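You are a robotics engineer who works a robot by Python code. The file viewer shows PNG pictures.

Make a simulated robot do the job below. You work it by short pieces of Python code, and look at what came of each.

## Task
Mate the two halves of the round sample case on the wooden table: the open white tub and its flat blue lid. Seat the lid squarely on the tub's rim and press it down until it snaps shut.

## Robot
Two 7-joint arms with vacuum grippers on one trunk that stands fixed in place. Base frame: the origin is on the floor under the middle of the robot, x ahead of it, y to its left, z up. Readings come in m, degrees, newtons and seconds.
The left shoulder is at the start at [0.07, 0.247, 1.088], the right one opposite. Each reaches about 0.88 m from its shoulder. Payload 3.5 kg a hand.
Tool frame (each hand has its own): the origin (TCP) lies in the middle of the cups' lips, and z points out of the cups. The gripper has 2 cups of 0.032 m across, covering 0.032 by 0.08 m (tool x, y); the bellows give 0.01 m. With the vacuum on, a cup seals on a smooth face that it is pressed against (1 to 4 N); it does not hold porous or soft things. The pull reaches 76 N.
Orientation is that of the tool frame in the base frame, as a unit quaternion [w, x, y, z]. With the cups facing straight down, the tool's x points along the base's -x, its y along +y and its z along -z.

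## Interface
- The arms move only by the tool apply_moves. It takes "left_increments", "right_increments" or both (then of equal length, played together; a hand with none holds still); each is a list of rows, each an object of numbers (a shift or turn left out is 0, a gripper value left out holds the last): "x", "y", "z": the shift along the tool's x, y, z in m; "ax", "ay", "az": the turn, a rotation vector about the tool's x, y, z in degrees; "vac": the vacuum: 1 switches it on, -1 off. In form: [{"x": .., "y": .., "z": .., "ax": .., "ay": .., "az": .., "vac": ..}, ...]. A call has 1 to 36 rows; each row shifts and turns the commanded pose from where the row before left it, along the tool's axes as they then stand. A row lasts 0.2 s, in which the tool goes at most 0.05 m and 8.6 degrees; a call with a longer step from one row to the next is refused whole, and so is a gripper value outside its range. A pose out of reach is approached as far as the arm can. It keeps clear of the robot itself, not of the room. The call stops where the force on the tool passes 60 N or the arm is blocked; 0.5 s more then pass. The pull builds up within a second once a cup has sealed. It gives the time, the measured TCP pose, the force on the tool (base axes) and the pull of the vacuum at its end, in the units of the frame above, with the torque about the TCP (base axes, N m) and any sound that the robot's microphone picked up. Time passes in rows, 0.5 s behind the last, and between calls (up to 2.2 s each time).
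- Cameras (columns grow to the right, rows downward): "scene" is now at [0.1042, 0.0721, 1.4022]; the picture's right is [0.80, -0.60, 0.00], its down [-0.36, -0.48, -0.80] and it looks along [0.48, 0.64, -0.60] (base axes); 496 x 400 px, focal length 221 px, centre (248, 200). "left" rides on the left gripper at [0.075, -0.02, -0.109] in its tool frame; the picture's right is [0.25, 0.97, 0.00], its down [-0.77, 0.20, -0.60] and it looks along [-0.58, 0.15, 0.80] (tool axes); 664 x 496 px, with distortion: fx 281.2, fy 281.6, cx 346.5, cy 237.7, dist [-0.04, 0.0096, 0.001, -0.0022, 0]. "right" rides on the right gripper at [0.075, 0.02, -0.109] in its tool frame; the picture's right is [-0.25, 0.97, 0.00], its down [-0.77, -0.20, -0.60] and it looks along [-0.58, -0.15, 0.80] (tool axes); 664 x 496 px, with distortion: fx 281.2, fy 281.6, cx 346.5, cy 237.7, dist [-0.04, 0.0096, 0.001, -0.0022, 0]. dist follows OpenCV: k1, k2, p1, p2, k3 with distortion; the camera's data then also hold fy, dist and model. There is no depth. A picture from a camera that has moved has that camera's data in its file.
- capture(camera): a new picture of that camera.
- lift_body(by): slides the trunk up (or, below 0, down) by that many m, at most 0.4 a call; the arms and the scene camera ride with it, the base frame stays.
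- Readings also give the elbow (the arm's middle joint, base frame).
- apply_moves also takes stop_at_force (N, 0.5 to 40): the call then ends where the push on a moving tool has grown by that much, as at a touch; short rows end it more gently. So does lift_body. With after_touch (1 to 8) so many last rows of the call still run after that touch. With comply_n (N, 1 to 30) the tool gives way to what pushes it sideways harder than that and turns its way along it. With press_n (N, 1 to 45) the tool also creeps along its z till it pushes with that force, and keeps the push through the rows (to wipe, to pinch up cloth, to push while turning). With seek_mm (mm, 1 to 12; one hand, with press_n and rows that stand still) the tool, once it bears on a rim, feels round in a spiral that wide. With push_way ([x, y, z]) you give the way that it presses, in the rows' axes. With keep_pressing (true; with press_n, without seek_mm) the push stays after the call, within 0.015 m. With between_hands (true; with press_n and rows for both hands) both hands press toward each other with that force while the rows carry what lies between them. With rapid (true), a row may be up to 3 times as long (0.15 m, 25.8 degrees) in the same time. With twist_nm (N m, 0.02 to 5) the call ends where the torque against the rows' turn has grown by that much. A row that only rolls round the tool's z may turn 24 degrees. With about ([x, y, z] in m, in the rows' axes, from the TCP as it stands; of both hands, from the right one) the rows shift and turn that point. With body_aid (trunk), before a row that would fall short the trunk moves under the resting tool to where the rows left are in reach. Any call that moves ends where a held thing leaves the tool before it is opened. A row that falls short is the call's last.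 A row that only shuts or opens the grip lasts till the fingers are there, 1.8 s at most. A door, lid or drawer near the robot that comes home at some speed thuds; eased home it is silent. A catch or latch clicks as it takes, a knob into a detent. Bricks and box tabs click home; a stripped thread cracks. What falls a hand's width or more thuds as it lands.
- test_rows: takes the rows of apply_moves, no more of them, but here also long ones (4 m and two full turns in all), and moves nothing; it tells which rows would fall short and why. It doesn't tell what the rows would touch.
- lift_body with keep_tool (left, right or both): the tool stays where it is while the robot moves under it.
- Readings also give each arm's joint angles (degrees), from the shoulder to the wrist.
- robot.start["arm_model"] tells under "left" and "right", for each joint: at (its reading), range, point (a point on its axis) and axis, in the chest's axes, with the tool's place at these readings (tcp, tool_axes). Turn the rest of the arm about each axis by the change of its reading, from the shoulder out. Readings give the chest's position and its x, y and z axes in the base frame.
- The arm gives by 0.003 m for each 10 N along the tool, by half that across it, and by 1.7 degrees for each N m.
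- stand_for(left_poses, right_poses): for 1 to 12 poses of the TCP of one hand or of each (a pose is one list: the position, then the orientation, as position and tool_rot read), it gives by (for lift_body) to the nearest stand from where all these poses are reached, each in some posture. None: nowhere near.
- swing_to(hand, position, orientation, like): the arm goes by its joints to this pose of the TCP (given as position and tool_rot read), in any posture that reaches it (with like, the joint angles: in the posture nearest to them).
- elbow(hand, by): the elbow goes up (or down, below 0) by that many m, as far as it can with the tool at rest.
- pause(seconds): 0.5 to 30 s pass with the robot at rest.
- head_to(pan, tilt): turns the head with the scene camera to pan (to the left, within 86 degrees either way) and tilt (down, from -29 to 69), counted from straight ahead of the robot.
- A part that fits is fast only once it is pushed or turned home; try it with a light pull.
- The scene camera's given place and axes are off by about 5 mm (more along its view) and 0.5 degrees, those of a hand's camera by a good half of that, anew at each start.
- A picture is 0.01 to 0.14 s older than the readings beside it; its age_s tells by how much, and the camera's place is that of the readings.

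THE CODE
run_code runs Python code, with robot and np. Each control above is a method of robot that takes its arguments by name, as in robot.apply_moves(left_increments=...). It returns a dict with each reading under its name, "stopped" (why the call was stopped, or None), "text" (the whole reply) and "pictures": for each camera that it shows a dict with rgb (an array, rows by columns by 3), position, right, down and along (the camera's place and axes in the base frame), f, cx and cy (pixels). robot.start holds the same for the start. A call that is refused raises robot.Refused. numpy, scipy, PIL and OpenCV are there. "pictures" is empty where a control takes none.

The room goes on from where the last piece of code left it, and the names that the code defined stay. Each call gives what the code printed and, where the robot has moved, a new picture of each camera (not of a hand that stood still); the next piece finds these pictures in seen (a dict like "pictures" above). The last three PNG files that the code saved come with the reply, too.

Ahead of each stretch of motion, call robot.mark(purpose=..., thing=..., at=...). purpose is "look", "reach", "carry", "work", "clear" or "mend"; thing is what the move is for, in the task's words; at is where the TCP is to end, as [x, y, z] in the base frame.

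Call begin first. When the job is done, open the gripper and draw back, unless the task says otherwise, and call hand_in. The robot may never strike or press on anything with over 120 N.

Request:
begin()

```text
The code runs in /workdir/runs/start0.
clock: 0.0
left_position: [0.3895, 0.5015, 1.1092]
left_tool_rot: [0.0, 0.001, 1.0, 0.0]
left_contact_force: [-0.2, -0.1, 0.1]
left_moment: [0.0, 0.01, 0.02]
left_pull: 0.1
left_joint angles: [150.5, -5.1, -70.1, 103.7, -58.7, -55.0, -13.8]
left_elbow: [0.2542, 0.2463, 1.3967]
right_position: [0.4588, 0.0048, 1.0372]
right_tool_rot: [0.0, 0.0, 1.0, 0.0]
right_contact_force: [-0.8, 0.7, 0.5]
right_moment: [0.0, 0.02, -0.04]
right_pull: 0.1
right_joint angles: [154.1, -6.3, 41.3, 101.6, 20.7, -52.8, 23.3]
right_elbow: [0.2437, -0.1869, 1.3926]
trunk travel left (down, up): [-0.583, 0.257]
chest position: [-0.0005, 0.0, 1.0875]
chest axes: [[1.0, 0.0004, -0.0001], [-0.0004, 1.0, -0.0001], [0.0001, 0.0001, 1.0]]
head pan, tilt: [53.0, 36.7]
at 0 s; pictures: scene, right, left
```

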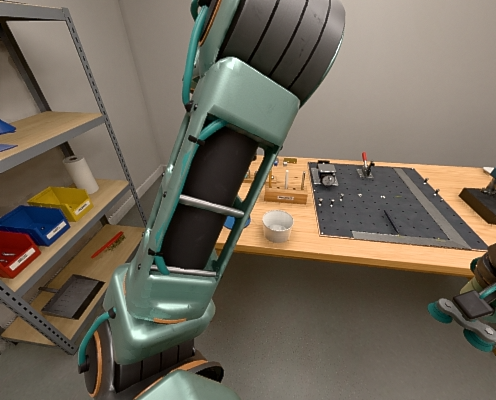

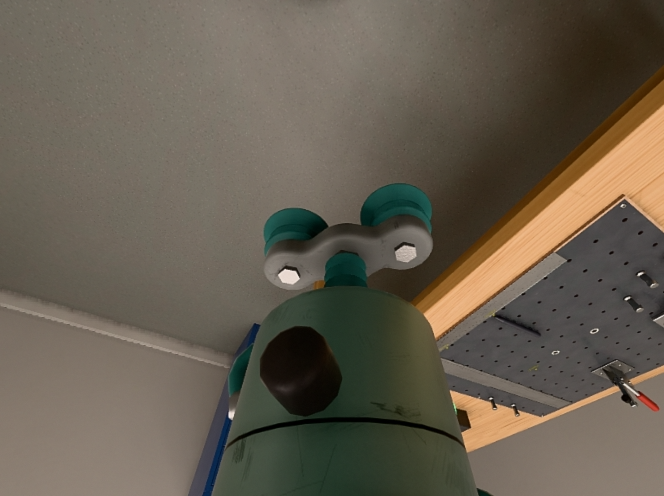

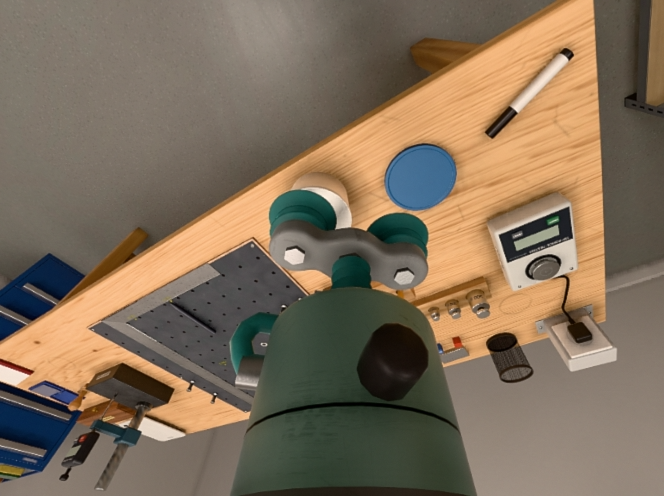

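```python
from PIL import Image
import cv2
S=robot.start
print(S.keys())
for k,p in S['pictures'].items():
    print(k,{a:(b if a!='rgb' else b.shape) for a,b in p.items()})
print(S['arm_model'])
def crop(p,box,s,name):
    im=Image.fromarray(p['rgb'].astype(np.uint8)).crop(box)
    im=im.resize((im.width*s,im.height*s),Image.BICUBIC); im.save(name)
crop(S['pictures']['scene'],(200,140,360,270),6,'a.png')
crop(S['pictures']['left'],(260,120,480,260),5,'b.png')
```

```text
dict_keys(['stopped', 'text', 'clock', 'left_position', 'left_tool_rot', 'left_contact_force', 'left_moment', 'left_pull', 'left_joint angles', 'left_elbow', 'right_position', 'right_tool_rot', 'right_contact_force', 'right_moment', 'right_pull', 'right_joint angles', 'right_elbow', 'trunk travel left (down, up)', 'chest position', 'chest axes', 'head pan, tilt', 'pictures', 'arm_model'])
scene {'position': array([0.1042, 0.0721, 1.4022]), 'right': array([ 0.7994, -0.6008,  0.    ]), 'down': array([-0.3593, -0.4781, -0.8015]), 'along': array([ 0.4815,  0.6407, -0.598 ]), 'f': 221.0, 'cx': 248.0, 'cy': 200.0, 'age_s': 0.026, 'rgb': (400, 496, 3)}
right {'position': array([0.3846, 0.0229, 1.1474]), 'right': array([0.2522, 0.9677, 0.001 ]), 'down': array([ 0.7717, -0.2018,  0.6031]), 'along': array([ 0.5837, -0.1513, -0.7977]), 'f': 281.2, 'cx': 346.5, 'cy': 237.7, 'fy': 281.6, 'dist': array([-0.04  ,  0.0096,  0.001 , -0.0022,  0.    ]), 'model': 'radial', 'age_s': 0.04, 'rgb': (496, 664, 3)}
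left {'position': array([0.3148, 0.4817, 1.218 ]), 'right': array([-0.2538,  0.9673, -0.0013]), 'down': array([0.7706, 0.203 , 0.6041]), 'along': array([ 0.5846,  0.1523, -0.7969]), 'f': 281.2, 'cx': 346.5, 'cy': 237.7, 'fy': 281.6, 'dist': array([-0.04  ,  0.0096,  0.001 , -0.0022,  0.    ]), 'model': 'radial', 'age_s': 0.043, 'rgb': (496, 664, 3)}
{'left': {'at': [150.47, -5.07, -70.15, 103.75, -58.66, -55.02, -13.77], 'range': [[-66.0, 170.0], [-23.0, 147.0], [-147.0, 147.0], [2.0, 144.0], [-84.0, 84.0], [-115.0, 115.0], [-172.0, 172.0]], 'point': [[0.0699, 0.174, 0.0001], [0.0699, 0.2466, 0.0001], [0.1225, 0.2371, 0.093], [0.2557, 0.244, 0.3068], [0.3268, 0.4867, 0.256], [0.3886, 0.5019, 0.2114], [0.3886, 0.5019, 0.1564]], 'axis': [[0.0, -1.0, -0.0001], [-0.8702, -0.0001, 0.4927], [-0.4908, 0.0886, -0.8668], [-0.8037, 0.3382, 0.4896], [0.5567, 0.1366, 0.8194], [0.2385, -0.9712, -0.0001], [-0.0001, -0.0001, 1.0]], 'slides': [False, False, False, False, False, False, False], 'tcp': [0.3886, 0.5019, 0.0214], 'tool_axes': [[-1.0, -0.0004, -0.0001], [-0.0004, 1.0, 0.0001], [0.0001, 0.0001, -1.0]]}, 'right': {'at': [154.08, -6.32, 41.27, 101.57, 20.74, -52.84, 23.3], 'range': [[-66.0, 170.0], [-23.0, 147.0], [-147.0, 147.0], [2.0, 144.0], [-84.0, 84.0], [-115.0, 115.0], [-172.0, 172.0]], 'point': [[0.0699, -0.1744, 0.0001], [0.0699, -0.2469, 0.0], [0.1164, -0.2351, 0.0959], [0.245, -0.1872, 0.3072], [0.4016, -0.0209, 0.1873], [0.4585, 0.0036, 0.1404], [0.4585, 0.0036, 0.0854]], 'axis': [[0.0, -1.0, -0.0001], [0.8995, 0.0001, -0.4369], [0.4343, 0.1099, 0.894], [-0.6295, 0.747, 0.214], [-0.5546, -0.2391, -0.797], [0.396, -0.9183, -0.0001], [0.0001, 0.0001, -1.0]], 'slides': [False, False, False, False, False, False, False], 'tcp': [0.4585, 0.0036, -0.0496], 'tool_axes': [[-1.0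, -0.0004, -0.0001], [-0.0004, 1.0, 0.0001], [0.0001, 0.0001, -1.0]]}}
at 0 s; pictures: a.png, b.png
```

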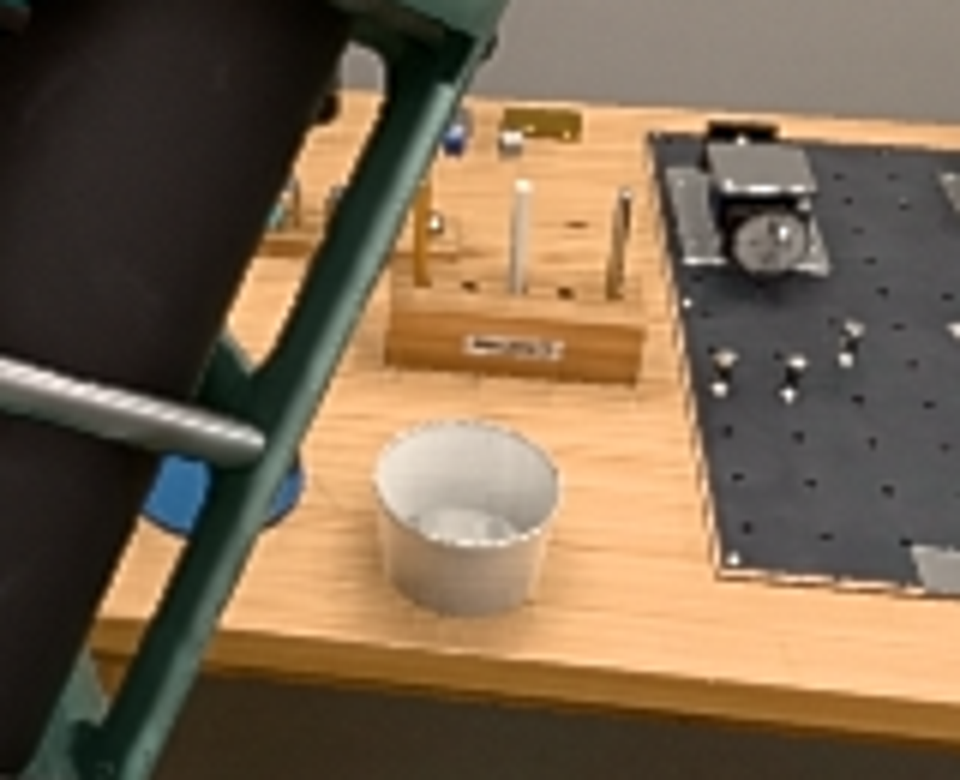

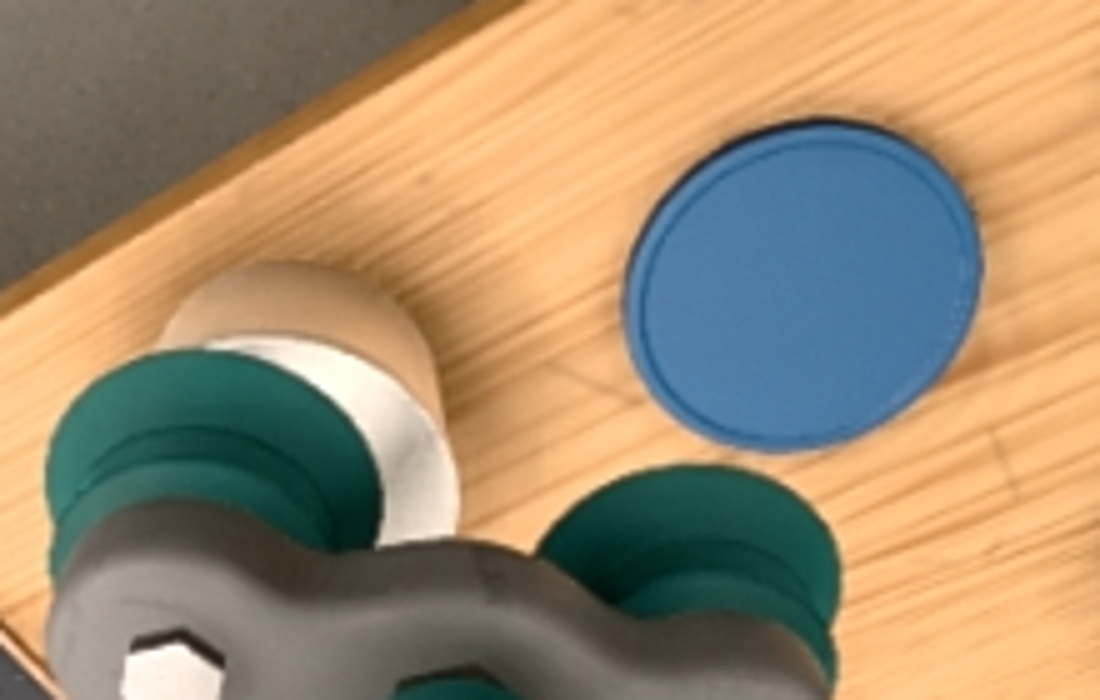

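```python
from scipy.spatial.transform import Rotation as Rot
from scipy.optimize import least_squares
def K_of(p): return np.array([[p['f'],0,p['cx']],[0,p.get('fy',p['f']),p['cy']],[0,0,1.]])
def D_of(p): return np.array(p.get('dist',np.zeros(5)),float)
def R_of(p):
    M=np.array([p['right'],p['down'],p['along']],float); u,s,vt=np.linalg.svd(M); return u@vt
def ray(p,uv):
    uv=np.array(uv,float).reshape(-1,1,2)
    n=cv2.undistortPoints(uv,K_of(p),D_of(p)).reshape(-1,2)
    d=np.c_[n,np.ones(len(n))]@R_of(p)
    return d/np.linalg.norm(d,axis=1)[:,None]
def proj(p,X):
    X=np.array(X,float).reshape(-1,3)
    c=(X-p['position'])@R_of(p).T
    return cv2.projectPoints(c,np.zeros(3),np.zeros(3),K_of(p),D_of(p))[0].reshape(-1,2)
def onz(p,uv,z):
    d=ray(p,uv); t=(z-p['position'][2])/d[:,2]; return p['position']+d*t[:,None]
def tri(obs):
    A=np.zeros((3,3));b=np.zeros(3)
    for p,uv in obs:
        d=ray(p,uv)[0];M=np.eye(3)-np.outer(d,d);A+=M;b+=M@p['position']
    X=np.linalg.solve(A,b); return X,[proj(p,X)[0]-uv for p,uv in obs]
P0=S['pictures']
print(tri([(P0['left'],(420.6,177.4)),(P0['scene'],(236,221))]))
print('plate corner',tri([(P0['left'],(254,238)),(P0['scene'],(320,236)),(P0['right'],(624.5,196))]))
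for z in (0.72,0.74,0.76,0.78,0.8):
    print(z,onz(P0['left'],[(420.6,177.4),(385,181),(456.5,172)],z).round(3).tolist(), onz(P0['scene'],[(236,221),(277,234)],z).round(3).tolist())
# extra still frames to average the grain
def avgcap(cam,n=6):
    ps=[robot.capture(camera=cam)['pictures'][cam] for i in range(n)]
    p=dict(ps[-1]); p['rgb']=np.mean([q['rgb'].astype(float) for q in ps],0); return p
sc0=avgcap('scene'); l0=avgcap('left')
crop(sc0,(215,195,305,255),12,'a.png')
crop(l0,(0,0,664,496),2,'b.png')
```

```text
(array([0.48171817, 0.65684561, 0.77411861]), [array([ 0.44466426, -0.53799782]), array([ 0.25861516, -0.08499896])])
plate corner (array([0.6883322 , 0.38834099, 0.77576326]), [array([-0.53350375,  0.6068445 ]), array([-0.70309041,  0.30110258]), array([-0.44002938,  0.8742066 ])])
0.72 [[0.503, 0.678, 0.72], [0.528, 0.614, 0.72], [0.475, 0.74, 0.72]] [[0.513, 0.707, 0.72], [0.607, 0.534, 0.72]]
0.74 [[0.496, 0.67, 0.74], [0.52, 0.609, 0.74], [0.469, 0.729, 0.74]] [[0.501, 0.689, 0.74], [0.592, 0.52, 0.74]]
0.76 [[0.488, 0.662, 0.76], [0.511, 0.603, 0.76], [0.462, 0.719, 0.76]] [[0.489, 0.67, 0.76], [0.577, 0.507, 0.76]]
0.78 [[0.481, 0.654, 0.78], [0.503, 0.598, 0.78], [0.456, 0.709, 0.78]] [[0.477, 0.652, 0.78], [0.562, 0.493, 0.78]]
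0.8 [[0.473, 0.646, 0.8], [0.494, 0.593, 0.8], [0.449, 0.698, 0.8]] [[0.465, 0.633, 0.8], [0.548, 0.48, 0.8]]
at 0 s; pictures: a.png, b.png
```

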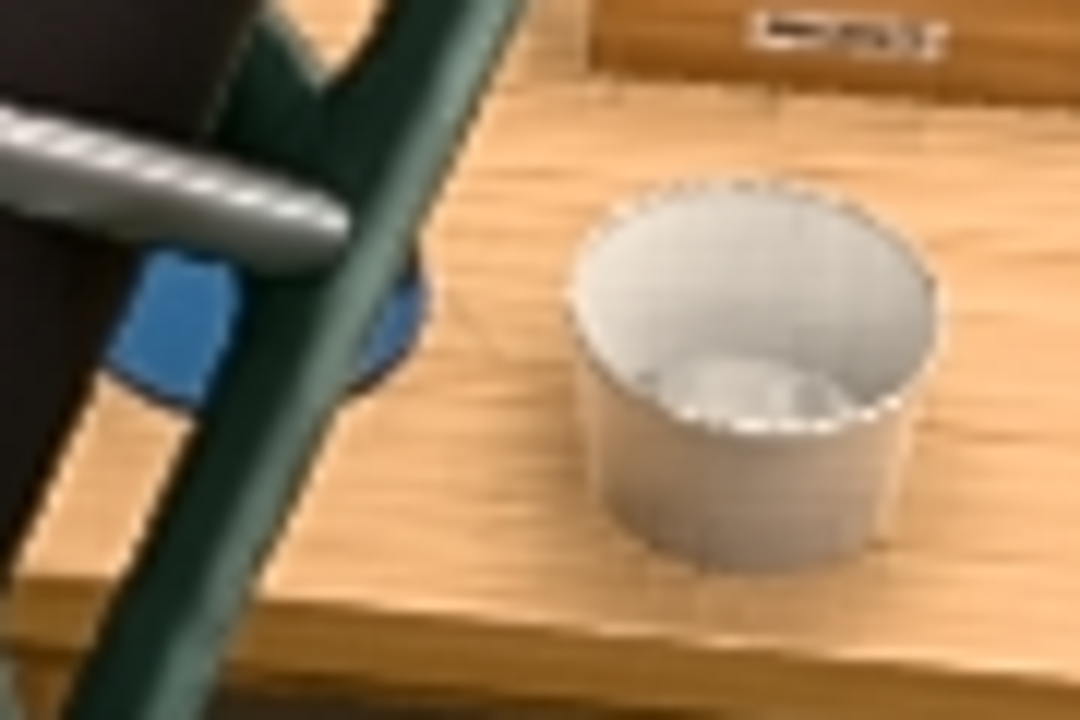

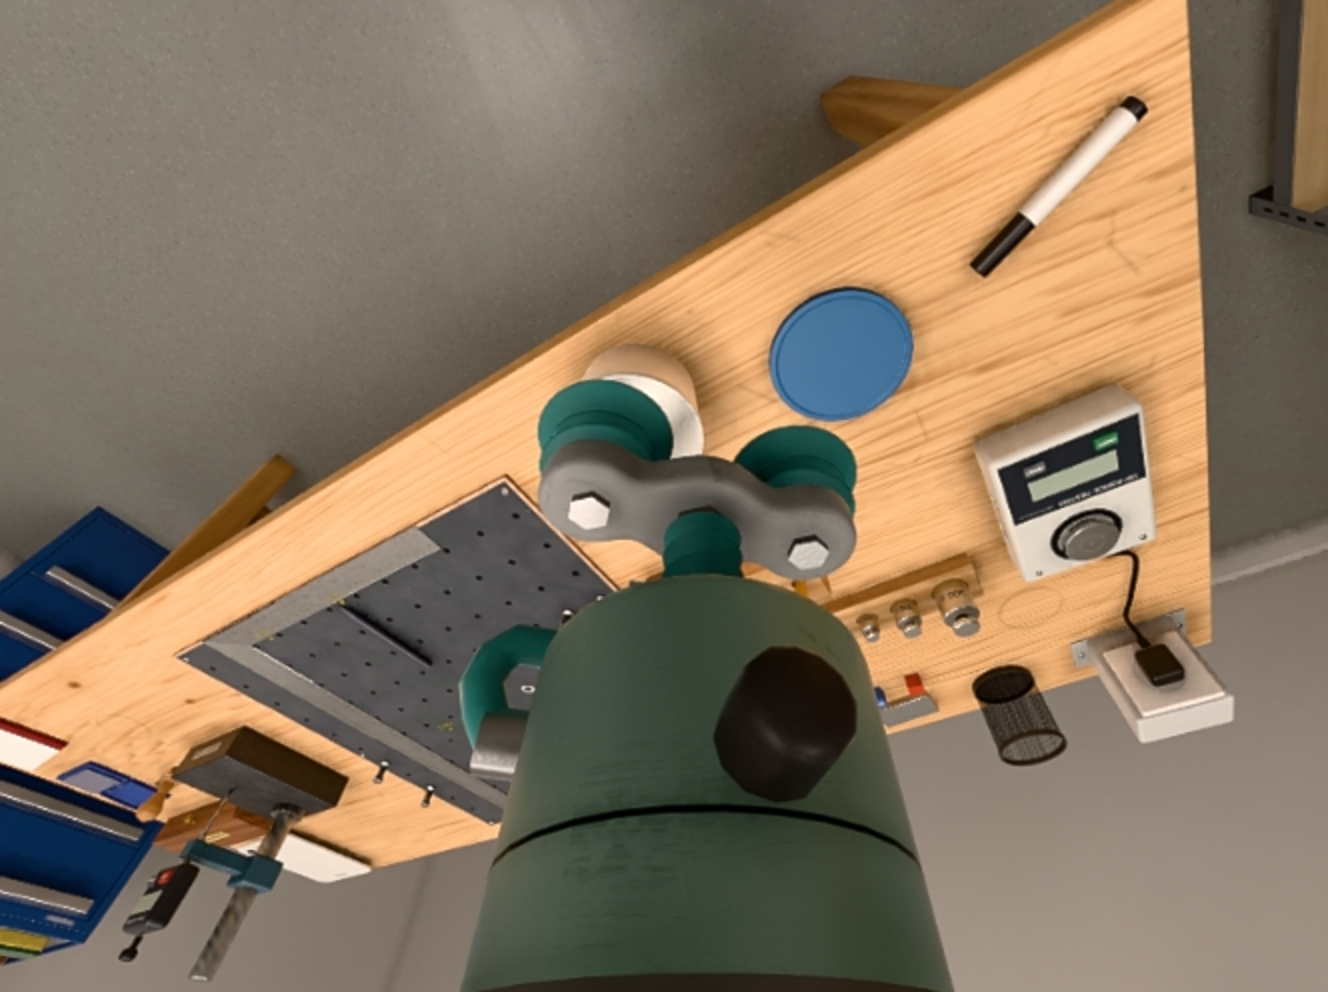

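```python
def circ(c,r,n=90,a0=0,a1=2*np.pi):
    t=np.linspace(a0,a1,n); return np.c_[c[0]+r*np.cos(t),c[1]+r*np.sin(t),np.full(n,c[2])]
from PIL import ImageDraw
def overlay(p,box,s,name,curves=(),pts=()):
    im=Image.fromarray(np.clip(p['rgb'],0,255).astype(np.uint8)).crop(box)
    im=im.resize((im.width*s,im.height*s),Image.BICUBIC); d=ImageDraw.Draw(im)
    for X,col in curves:
        for u,v in proj(p,X):
            x=(u+.5-box[0])*s;y=(v+.5-box[1])*s; d.ellipse([x-1,y-1,x+1,y+1],fill=col)
    for U,col in pts:
        for u,v in U:
            x=(u+.5-box[0])*s;y=(v+.5-box[1])*s; d.ellipse([x-1,y-1,x+1,y+1],fill=col)
    im.save(name)
def fitc(obs,x0):
    def res(x):
        return np.concatenate([np.linalg.norm(onz(p,U,x[2])[:,:2]-x[:2],axis=1)-x[3] for p,U in obs])
    r=least_squares(res,x0); return r.x,np.std(r.fun)
Us=np.array([(568,295),(600,225),(670,188),(750,180),(830,197),(900,243),(944,318),(905,395),(780,430),(680,412),(600,360)])/12+[215-.5,195-.5]
Ul=np.array([(200,343),(270,334),(340,350),(400,385),(440,432),(460,490),(457,530)])/5+[260-.5,120-.5]
tub,e=fitc([(sc0,Us),(l0,Ul)],[0.57,0.5,0.84,0.055]);print(tub,e)
overlay(l0,(260,120,480,260),5,'a.png',[(circ(tub[:3],tub[3]),'red'),(circ([0.482,0.657,0.774],0.061),'red')])
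def Rq(q): return Rot.from_quat([q[1],q[2],q[3],q[0]])
q0=[0,0,1,0]
print(robot.stand_for(left_poses=[[0.482,0.657,0.77]+q0,[0.482,0.657,0.9]+q0,[tub[0],tub[1],0.9]+q0,[tub[0],tub[1],0.83]+q0]))
def trow(d): 
    v=Rq(S['left_tool_rot']).inv().apply(d); return dict(x=v[0],y=v[1],z=v[2])
W=[np.array(S['left_position']),[0.482,0.657,0.9],[0.482,0.657,0.77],[0.482,0.657,0.88],[tub[0],tub[1],0.88],[tub[0],tub[1],0.83]]
W=np.array(W)
print(robot.test_rows(left_increments=[trow(d) for d in np.diff(W,axis=0)])['text'])
for T in ([0.455,0.615,0.98],[0.47,0.64,0.94],[0.482,0.657,0.9],[0.482,0.657,0.85],[0.482,0.657,0.8]):
    p=dict(l0);p['position']=l0['position']+np.array(T)-W[0]
    a=proj(p,circ(tub[:3],tub[3]));b=proj(p,circ([0.482,0.657,0.774],0.061))
    print(T,a.min(0).round(),a.max(0).round(),b.min(0).round(),b.max(0).round())
```

```text
[0.55750768 0.49434287 0.85832805 0.05669767] 0.0008278647129517414
{'stopped': None, 'text': 'by: 0.0', 'by': 0.0, 'pictures': {}}
every row is in reach
[0.455, 0.615, 0.98] [138. 158.] [259. 258.] [323.  92.] [430. 198.]
[0.47, 0.64, 0.94] [ 71. 151.] [219. 269.] [298.  74.] [423. 199.]
[0.482, 0.657, 0.9] [-18. 150.] [173. 289.] [273.  57.] [421. 205.]
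[0.482, 0.657, 0.85] [-143.  192.] [132. 346.] [258.  64.] [436. 236.]
[0.482, 0.657, 0.8] [-574.  287.] [ 65. 435.] [233.  76.] [461. 280.]
at 0 s; pictures: scene, a.png
```

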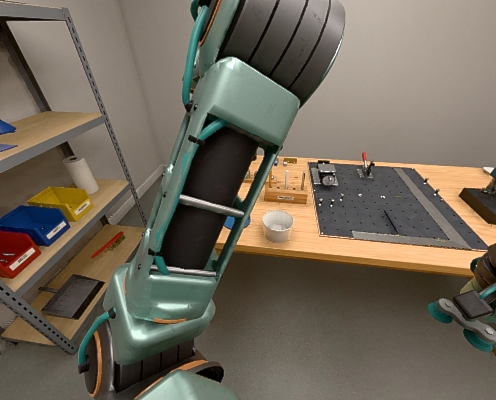

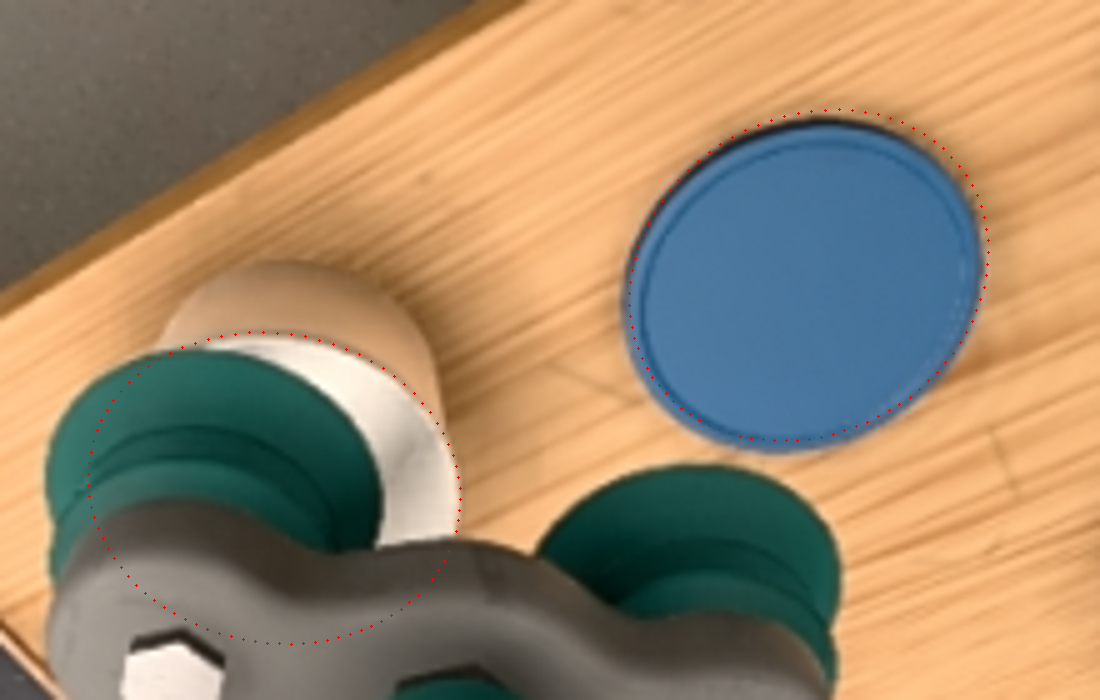

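```python
last=S
def show(r):
    for k in ('stopped','clock','left_position','left_tool_rot','left_contact_force','left_moment','left_pull','left_joint angles','chest position'):
        print(k,r.get(k))
def rows_path(pts,R):
    out=[]
    for d in np.diff(np.array(pts,float),axis=0):
        v=R.inv().apply(d); out.append(dict(x=float(v[0]),y=float(v[1]),z=float(v[2])))
    return out
def ease(n):
    t=np.linspace(0,1,n+1); return 0.35*t+0.65*(3*t**2-2*t**3)
def bez(C,n):
    from math import comb
    C=np.array(C,float);m=len(C)-1;t=ease(n)[:,None]
    return sum(comb(m,i)*t**i*(1-t)**(m-i)*C[i] for i in range(m+1))
Rd=Rq([0,0,1,0])
T=[0.470,0.637,0.95]
robot.mark(purpose='reach',thing='blue lid',at=[0.485,0.657,0.775])
p0=np.array(S['left_position'])
last=robot.apply_moves(left_increments=rows_path(bez([p0,[0.445,0.595,1.05],T],8),Rd))
show(last)
r1=last
l1=avgcap('left');sc1=avgcap('scene')
crop(l1,(40,50,460,300),3,'a.png')
```

```text
stopped None
clock 2.2
left_position [0.4701, 0.6389, 0.9506]
left_tool_rot [0.0, 0.001, 1.0, 0.0]
left_contact_force [1.0, 0.8, 0.4]
left_moment [0.02, 0.03, 0.0]
left_pull 0.2
left_joint angles [130.3, 21.1, -58.6, 76.7, -50.2, -46.5, -14.0]
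chest position [-0.0006, -0.0002, 1.0875]
at 2 s; pictures: scene, left, a.png
```

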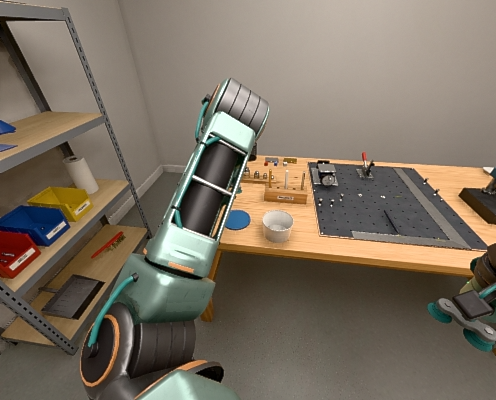

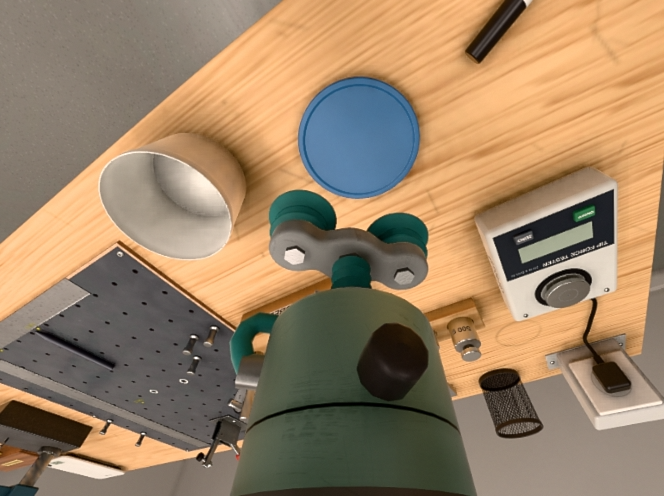

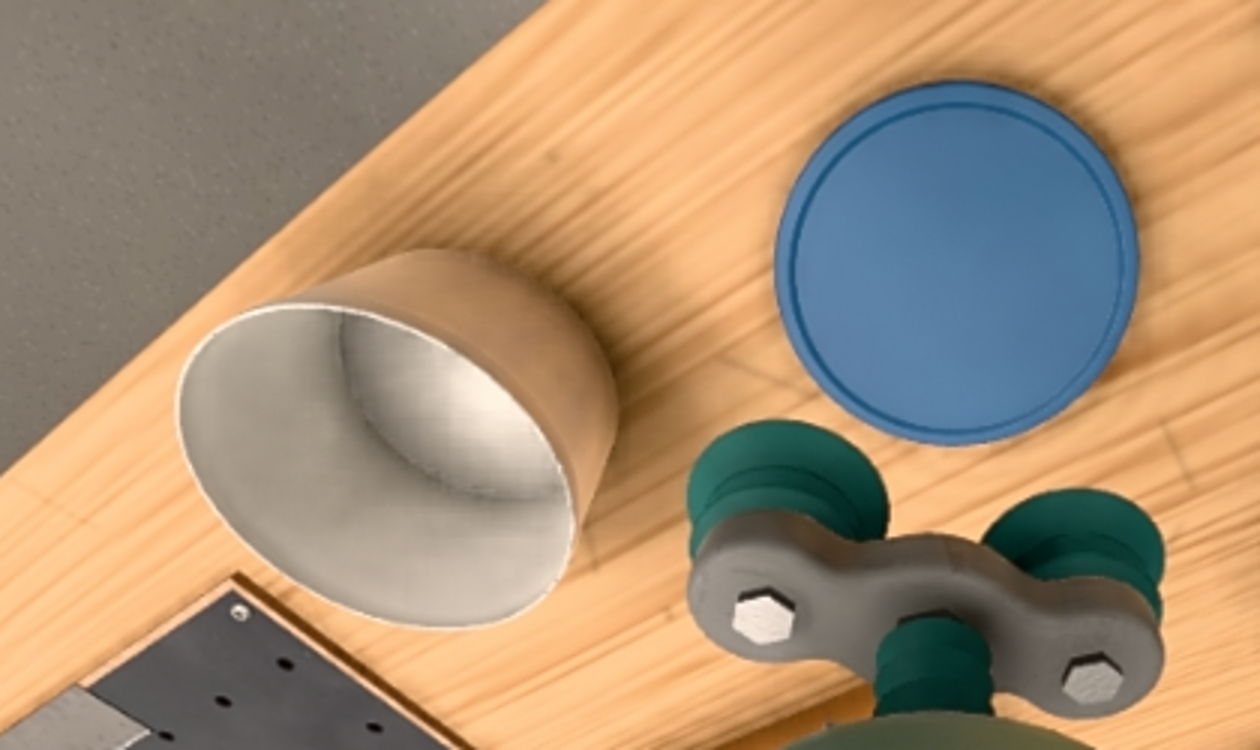

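```python
from scipy.ndimage import map_coordinates, gaussian_filter1d
def edges(p,c,r,feat,mode,w=4,n=180,a0=0,a1=2*np.pi):
    t=np.linspace(a0,a1,n,endpoint=False)
    f=lambda rr,tt: np.c_[c[0]+rr*np.cos(tt),c[1]+rr*np.sin(tt),np.full(len(tt),c[2])]
    U=proj(p,f(r,t));Tn=proj(p,f(r,t+1e-3))-U;Tn/=np.linalg.norm(Tn,axis=1)[:,None]
    N=np.c_[Tn[:,1],-Tn[:,0]];sg=np.sign(((proj(p,f(r+1e-3,t))-U)*N).sum(1));N*=sg[:,None]
    s=np.arange(-w,w+.01,0.05);F=feat(p['rgb'].astype(float));out=[];sc=[]
    Q=U[:,None,:]+s[None,:,None]*N[:,None,:]
    V=map_coordinates(F,[Q[...,1],Q[...,0]],order=3,mode='nearest')
    if mode=='ridge': G=-gaussian_filter1d(V,12,axis=1,order=2,mode='nearest')*400
    elif mode=='fall': G=-gaussian_filter1d(V,10,axis=1,order=1,mode='nearest')*20
    elif mode=='rise': G=gaussian_filter1d(V,10,axis=1,order=1,mode='nearest')*20
    i=G.argmax(1); return Q[np.arange(n),i],G.max(1),t
fB=lambda I:I[...,2]
fRed=lambda I:I[...,0]
fBR=lambda I:I[...,2]-I[...,0]
U=np.array([(177,410),(210,337),(310,305),(440,348),(540,440),(575,530),(545,595),(450,628),(320,597),(220,505)])/3+[40-.5,50-.5]
tub,e=fitc([(l1,U),(l0,Ul)],tub);print(tub,e)
Ut1,g,t=edges(l1,tub[:3],tub[3],fB,'ridge',3)
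Ua=np.array([(776,265),(958,80),(1140,262),(958,445)])/3+[40-.5,50-.5]
Ub=np.array([(625,305),(825,124),(984,265),(780,452)])/5+[260-.5,120-.5]
lid,e=fitc([(l1,Ua),(l0,Ub)],[.48,.65,.77,.06]);print(lid,e)
UL1,g1,_=edges(l1,lid[:3],lid[3],fRed,'rise',3)
UL0,g0,_=edges(l0,lid[:3],lid[3],fRed,'rise',3)
overlay(l1,(90,125,255,270),7,'a.png',[(circ(tub[:3],tub[3]),'red')],[(Ut1,'blue')])
overlay(l1,(290,68,430,208),8,'b.png',[],[(UL1,'red')])
overlay(l0,(270,130,470,240),7,'c.png',[(circ(tub[:3],tub[3]),'red')],[(UL0,'red')])
```

```text
[0.56357219 0.49608141 0.84862491 0.05598411] 0.001237071666926178
[0.48316953 0.65343954 0.78380363 0.05996649] 0.0002574509989956108
at 2 s; pictures: a.png, b.png, c.png
```

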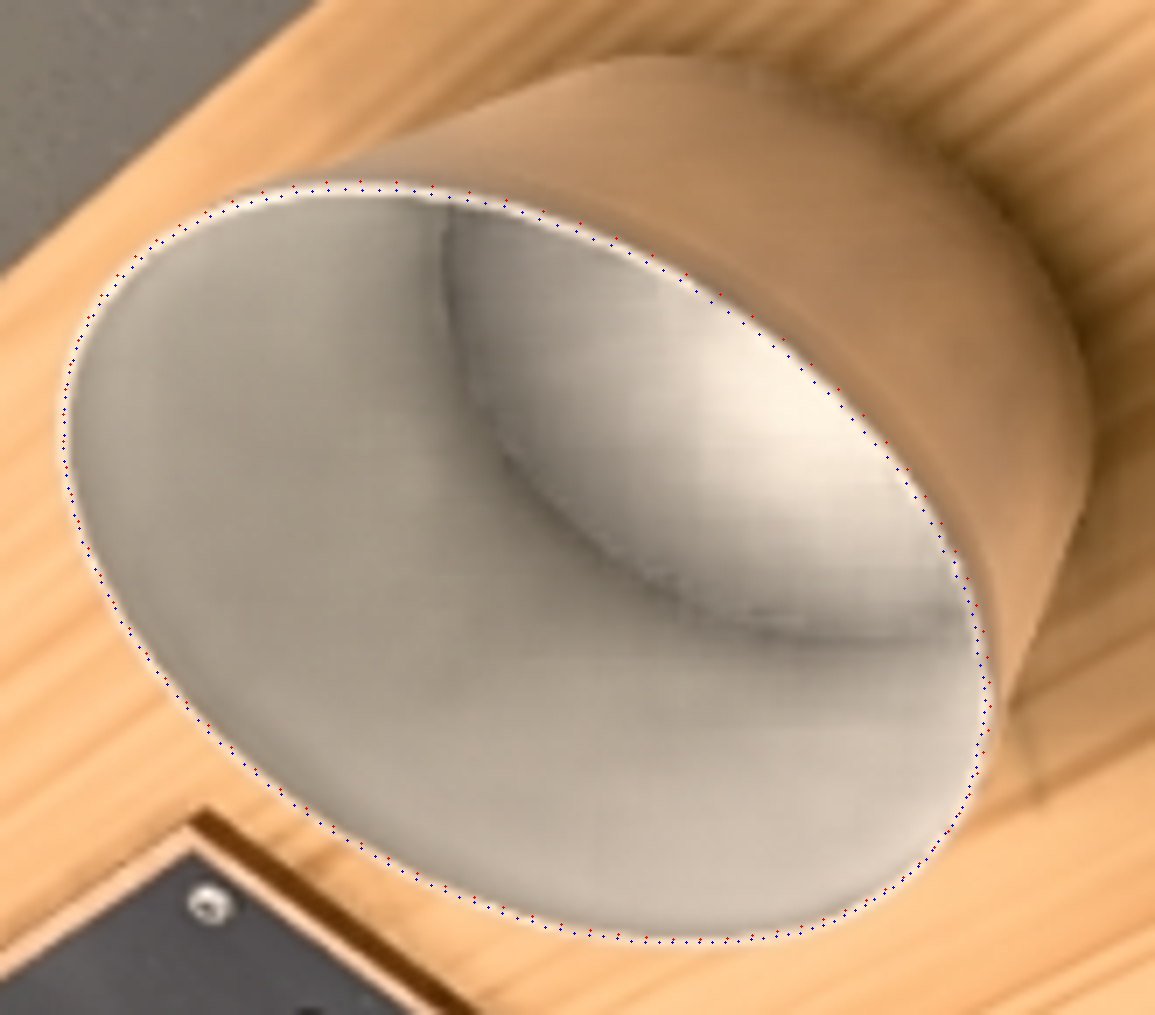

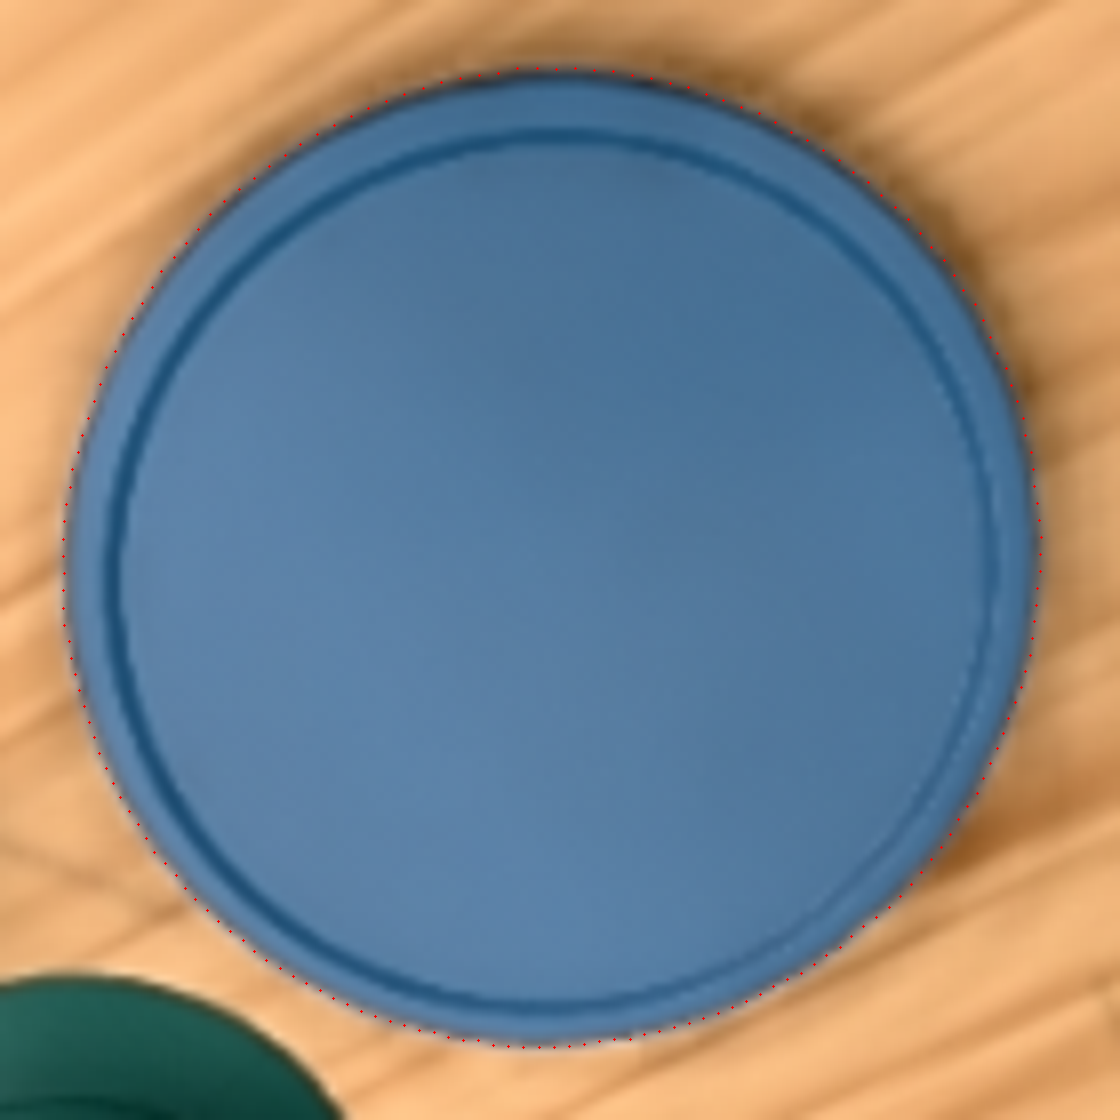

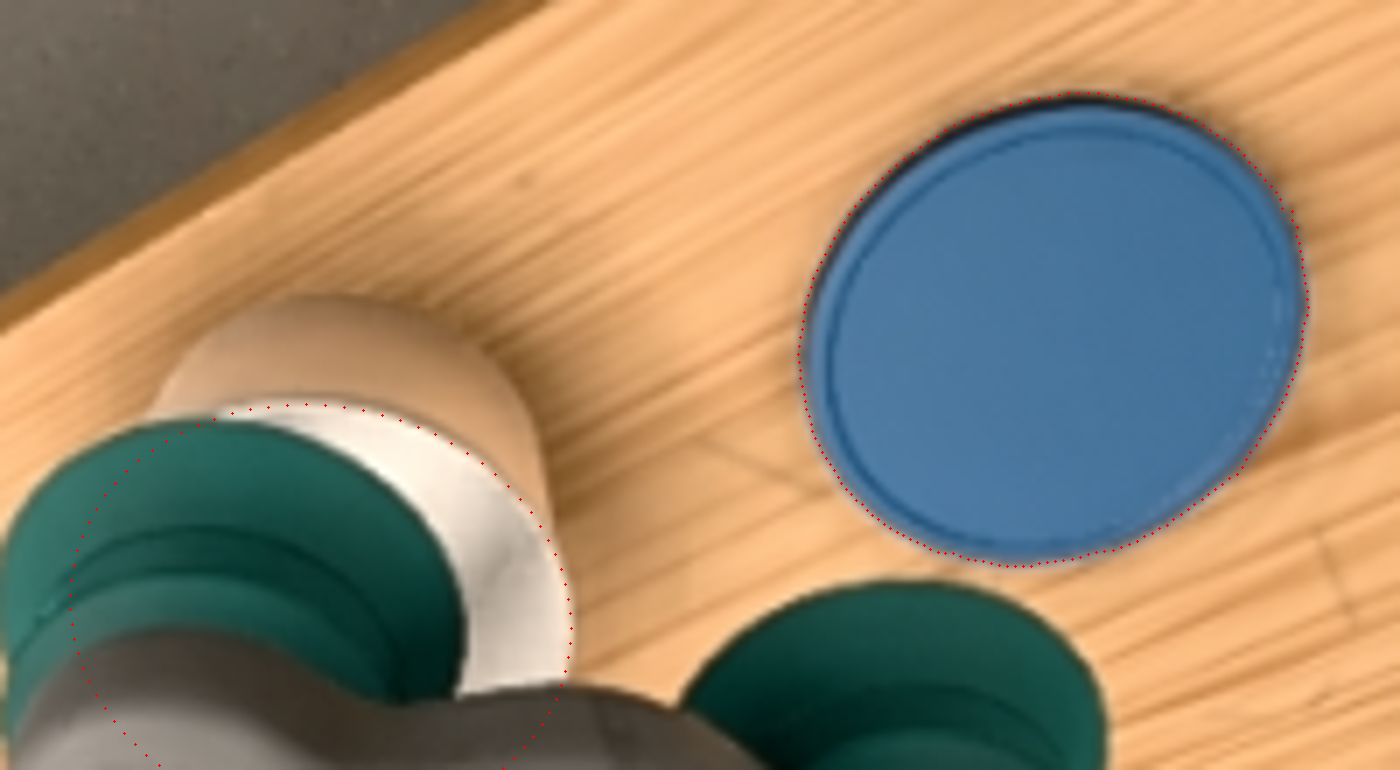

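```python
def ortho(p,z,xr=(0.25,0.85),yr=(0.3,1.0),res=0.0007):
    xs=np.arange(*xr,res);ys=np.arange(*yr,res)
    X,Y=np.meshgrid(xs,ys,indexing='ij')
    c=(np.c_[X.ravel(),Y.ravel(),np.full(X.size,z)]-p['position'])@R_of(p).T
    x=c[:,0]/c[:,2];y=c[:,1]/c[:,2];k=D_of(p);r2=x*x+y*y;rad=1+k[0]*r2+k[1]*r2**2
    xd=x*rad+2*k[2]*x*y+k[3]*(r2+2*x*x);yd=y*rad+k[2]*(r2+2*y*y)+2*k[3]*x*y
    K=K_of(p);u=K[0,0]*xd+K[0,2];v=K[1,1]*yd+K[1,2];u[c[:,2]<0.02]=-99
    return cv2.remap(p['rgb'].astype(np.float32),u.reshape(X.shape).astype(np.float32),v.reshape(X.shape).astype(np.float32),cv2.INTER_CUBIC)
o0=ortho(l0,0.772);o1=ortho(l1,0.772)
Image.fromarray(np.clip(np.hstack([o0,o1]),0,255).astype(np.uint8)).save('a.png')
for p,r in ((l0,S),(l1,r1)):
    R=Rq(r['left_tool_rot']);print(R.inv().apply(p['position']-np.array(r['left_position'])),R.inv().apply(R_of(p)).round(4))
```

```text
[ 0.07466025 -0.01994936 -0.1088    ] [[ 0.2557  0.9668  0.0013]
 [-0.7702  0.2045 -0.6041]
 [-0.5843  0.1535  0.7969]]
[ 0.07445705 -0.02154896 -0.1102    ] [[ 2.564e-01  9.666e-01 -2.000e-04]
 [-7.701e-01  2.041e-01 -6.043e-01]
 [-5.841e-01  1.551e-01  7.967e-01]]
at 2 s; pictures: a.png
```

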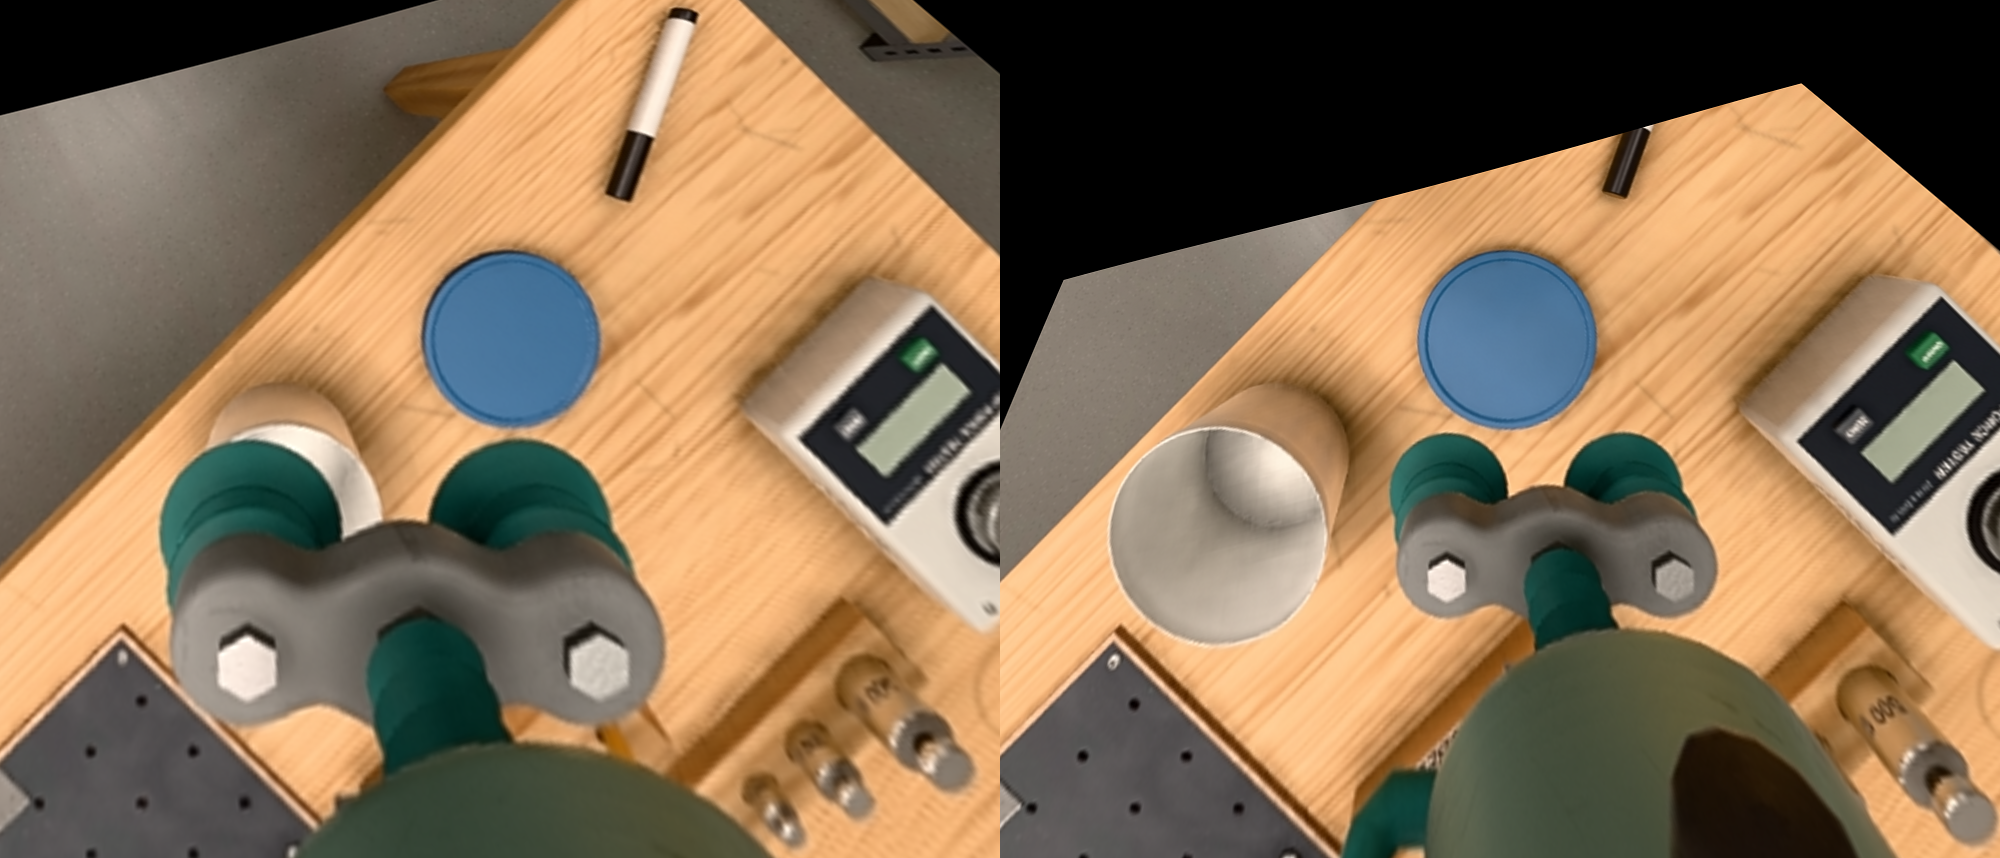

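```python
c=robot.capture(camera='left');print(c['text']);print(c.keys())
for p in (c['pictures']['left'],l1,seen['left'],r1['pictures'].get('left'),l0,P0['left']):
    if p: print(p['position'],p['right'],p['down'],p['along'])
for p in (sc0,sc1,P0['scene']): print(p['position'],p['right'],p['down'],p['along'])
print(r1['text'])
```

```text
taken
dict_keys(['stopped', 'text', 'taken', 'pictures'])
[0.3956 0.6175 1.0608] [-2.544e-01  9.671e-01  3.000e-04] [0.7705 0.2026 0.6043] [ 0.5844  0.1539 -0.7967]
[0.3956 0.6175 1.0608] [-2.544e-01  9.671e-01  3.000e-04] [0.7705 0.2026 0.6043] [ 0.5844  0.1539 -0.7967]
[0.3956 0.6175 1.0608] [-2.544e-01  9.671e-01  3.000e-04] [0.7705 0.2026 0.6043] [ 0.5844  0.1539 -0.7967]
[0.3148 0.4817 1.218 ] [-0.2538  0.9673 -0.0013] [0.7706 0.203  0.6041] [ 0.5846  0.1523 -0.7969]
[0.3148 0.4817 1.218 ] [-0.2538  0.9673 -0.0013] [0.7706 0.203  0.6041] [ 0.5846  0.1523 -0.7969]
[0.1042 0.0721 1.4022] [ 0.7994 -0.6008  0.    ] [-0.3593 -0.4781 -0.8015] [ 0.4815  0.6407 -0.598 ]
[0.1041 0.0718 1.4023] [ 7.992e-01 -6.011e-01 -1.000e-04] [-0.3595 -0.4778 -0.8016] [ 0.4818  0.6406 -0.5979]
[0.1042 0.0721 1.4022] [ 0.7994 -0.6008  0.    ] [-0.3593 -0.4781 -0.8015] [ 0.4815  0.6407 -0.598 ]
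clock: 2.2
left_position: [0.4701, 0.6389, 0.9506]
left_tool_rot: [0.0, 0.001, 1.0, 0.0]
left_contact_force: [1.0, 0.8, 0.4]
left_moment: [0.02, 0.03, 0.0]
left_pull: 0.2
left_joint angles: [130.3, 21.1, -58.6, 76.7, -50.2, -46.5, -14.0]
left_elbow: [0.3286, 0.3991, 1.2855]
right_position: [0.4589, 0.0047, 1.0371]
right_tool_rot: [0.0, 0.0, 1.0, 0.0]
right_contact_force: [0.0, 0.2, -0.5]
right_moment: [-0.02, 0.01, -0.02]
right_pull: 0.1
right_joint angles: [154.0, -6.4, 41.3, 101.5, 20.7, -52.9, 23.3]
right_elbow: [0.2437, -0.1869, 1.3926]
left joints allow a turn about the tool's z of: [170.0, -260.0]
trunk travel left (down, up): [-0.583, 0.257]
chest position: [-0.0006, -0.0002, 1.0875]
chest axes: [[1.0, 0.0, -0.0001], [0.0, 1.0, 0.0001], [0.0001, -0.0001, 1.0]]
head pan, tilt: [53.0, 36.7]
at 2 s; pictures: none, as the robot has not moved
```

```python
def woodmask(o):
    R,G,B=o[...,0],o[...,1],o[...,2]
    m=(R>190)&(R-B>85)&(G>125)&(R-G>35)
    return m
def match(pa,pb,z,xr=(0.25,0.85),yr=(0.3,1.0),res=0.0007,h=26,sr=12,step=26):
    oa=ortho(pa,z,xr,yr,res);ob=ortho(pb,z,xr,yr,res)
    m=(woodmask(oa)&woodmask(ob)).astype(np.uint8)
    def hp(o):
        g=o[...,1]+o[...,2]*0.5;return cv2.GaussianBlur(g,(0,0),1.8)-cv2.GaussianBlur(g,(0,0),7)
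    ga,gb=hp(oa),hp(ob);m=cv2.morphologyEx(m,cv2.MORPH_CLOSE,np.ones((5,5)));m=cv2.erode(m,np.ones((2*h+17,2*h+17)))
    out=[]
    for i in range(h+sr,oa.shape[0]-h-sr-1,step):
        for j in range(h+sr,oa.shape[1]-h-sr-1,step):
            if not m[i,j]: continue
            c=cv2.matchTemplate(gb[i-h-sr:i+h+sr+1,j-h-sr:j+h+sr+1],ga[i-h:i+h+1,j-h:j+h+1],cv2.TM_CCOEFF_NORMED)
            a,b=np.unravel_index(c.argmax(),c.shape)
            if c.max()<0.8 or min(a,b)<1 or max(a,b)>2*sr-1: continue
            g=np.array([c[a+1,b]-c[a-1,b],c[a,b+1]-c[a,b-1]])/2
            xy=(c[a+1,b+1]-c[a+1,b-1]-c[a-1,b+1]+c[a-1,b-1])/4
            H=-np.array([[c[a+1,b]+c[a-1,b]-2*c[a,b],xy],[xy,c[a,b+1]+c[a,b-1]-2*c[a,b]]])
            w,V=np.linalg.eigh(H)
            if w[0]<=0: continue
            d=np.linalg.solve(H,g)
            if np.abs(d).max()>1.5: continue
            d=d+[a-sr,b-sr]
            Xa=np.array([xr[0]+i*res,yr[0]+j*res,z]);Xb=Xa+np.r_[d*res,0]
            gx,gy=np.gradient(ga[i-h:i+h+1,j-h:j+h+1]);Hs=np.array([[(gx*gx).sum(),(gx*gy).sum()],[(gx*gy).sum(),(gy*gy).sum()]]);w,V=np.linalg.eigh(Hs)
            out.append((proj(pa,Xa)[0],proj(pb,Xb)[0],np.diag(np.sqrt(w/w[1]))@V.T))
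    return [np.array([o[k] for o in out]) for k in range(3)]
def adj(p,rv,dt=np.zeros(3)):
    q=dict(p);R=Rot.from_rotvec(rv)
    for k in ('right','down','along'): q[k]=R.apply(p[k])
    q['position']=p['position']+dt;return q
def bundle(views,M,z0=0.775,circles=(),c0=()):
    n=len(views)
    def unpack(x):
        return [adj(v,x[:3]+x[4+6*i:7+6*i],x[7+6*i:10+6*i]) for i,v in enumerate(views)]
    def res(x,parts=False):
        V=unpack(x);r=[x[:3]/np.radians(0.3)]
        e=x[4:4+6*n].reshape(n,6);r+=[e[:,:3].ravel()/np.radians(0.07),e[:,3:].ravel()/0.0005]
        for (a,b),(Ua,Ub,Wt) in M.items():
            d=(onz(V[a],Ua,x[3])-onz(V[b],Ub,x[3]))[:,:2]
            r.append(np.einsum('nij,nj->ni',Wt,d).ravel()/0.0002)
        for k,obs in enumerate(circles):
            c=x[4+6*n+4*k:8+6*n+4*k]
            for i,U in obs:
                r.append((np.linalg.norm(onz(V[i],U,c[2])[:,:2]-c[:2],axis=1)-c[3])/0.0006)
        return r if parts else np.concatenate(r)
    x0=np.r_[0,0,0,z0,np.zeros(6*n),np.ravel(c0)]
    s=least_squares(res,x0,loss='soft_l1',x_scale=1e-3)
    sd=np.sqrt(np.diag(np.linalg.inv(s.jac.T@s.jac)))
    print('rot',np.degrees(s.x[:3]).round(3),np.degrees(sd[:3]).round(3),'z',s.x[3].round(4),sd[3].round(4))
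    print((s.x[4:4+6*n].reshape(n,6)*[57.3,57.3,57.3,1e3,1e3,1e3]).round(2))
    print([round(float(np.sqrt(np.mean(a**2))),2) for a in res(s.x,True)])
    print(s.x[4+6*n:].reshape(-1,4).round(4),sd[4+6*n:].round(4))
    return unpack(s.x),s.x
M={(0,1):match(l0,l1,0.775)};print(len(M[0,1][0]))
V,x=bundle([l0,l1],M)
# groove ring of lid
fneg=lambda I:-(I[...,0]+I[...,1]+I[...,2])/3
G1,_,_=edges(l1,lid[:3],0.0542,fneg,'ridge',3)
G0,_,_=edges(l0,lid[:3],0.0542,fneg,'ridge',1.8)
print(fitc([(V[0],G0),(V[1],G1)],lid))
Ut0,_,_=edges(l0,tub[:3],tub[3],fB,'fall',3,n=40,a0=np.radians(85),a1=np.radians(185))
print(fitc([(V[0],Ut0),(V[1],Ut1)],tub))
overlay(l0,(270,130,470,240),7,'c.png',[],[(G0,'red'),(Ut0,'red')])
overlay(l1,(290,68,430,208),8,'b.png',[],[(G1,'red')])
```

```text
55
rot [-0.312 -0.166  0.028] [0.133 0.142 0.252] z 0.7773 0.0013
[[ 0.03 -0.02  0.01  0.06  0.14  0.13]
 [-0.05  0.01 -0.   -0.06 -0.14 -0.13]]
[0.68, 0.39, 0.23, 0.68]
[] []
(array([0.483614  , 0.65092123, 0.78770441, 0.05376844]), np.float64(0.0008806989274195805))
(array([0.5637425 , 0.49508172, 0.85142829, 0.05558375]), np.float64(0.0005743813086909341))
at 2 s; pictures: c.png, b.png
```

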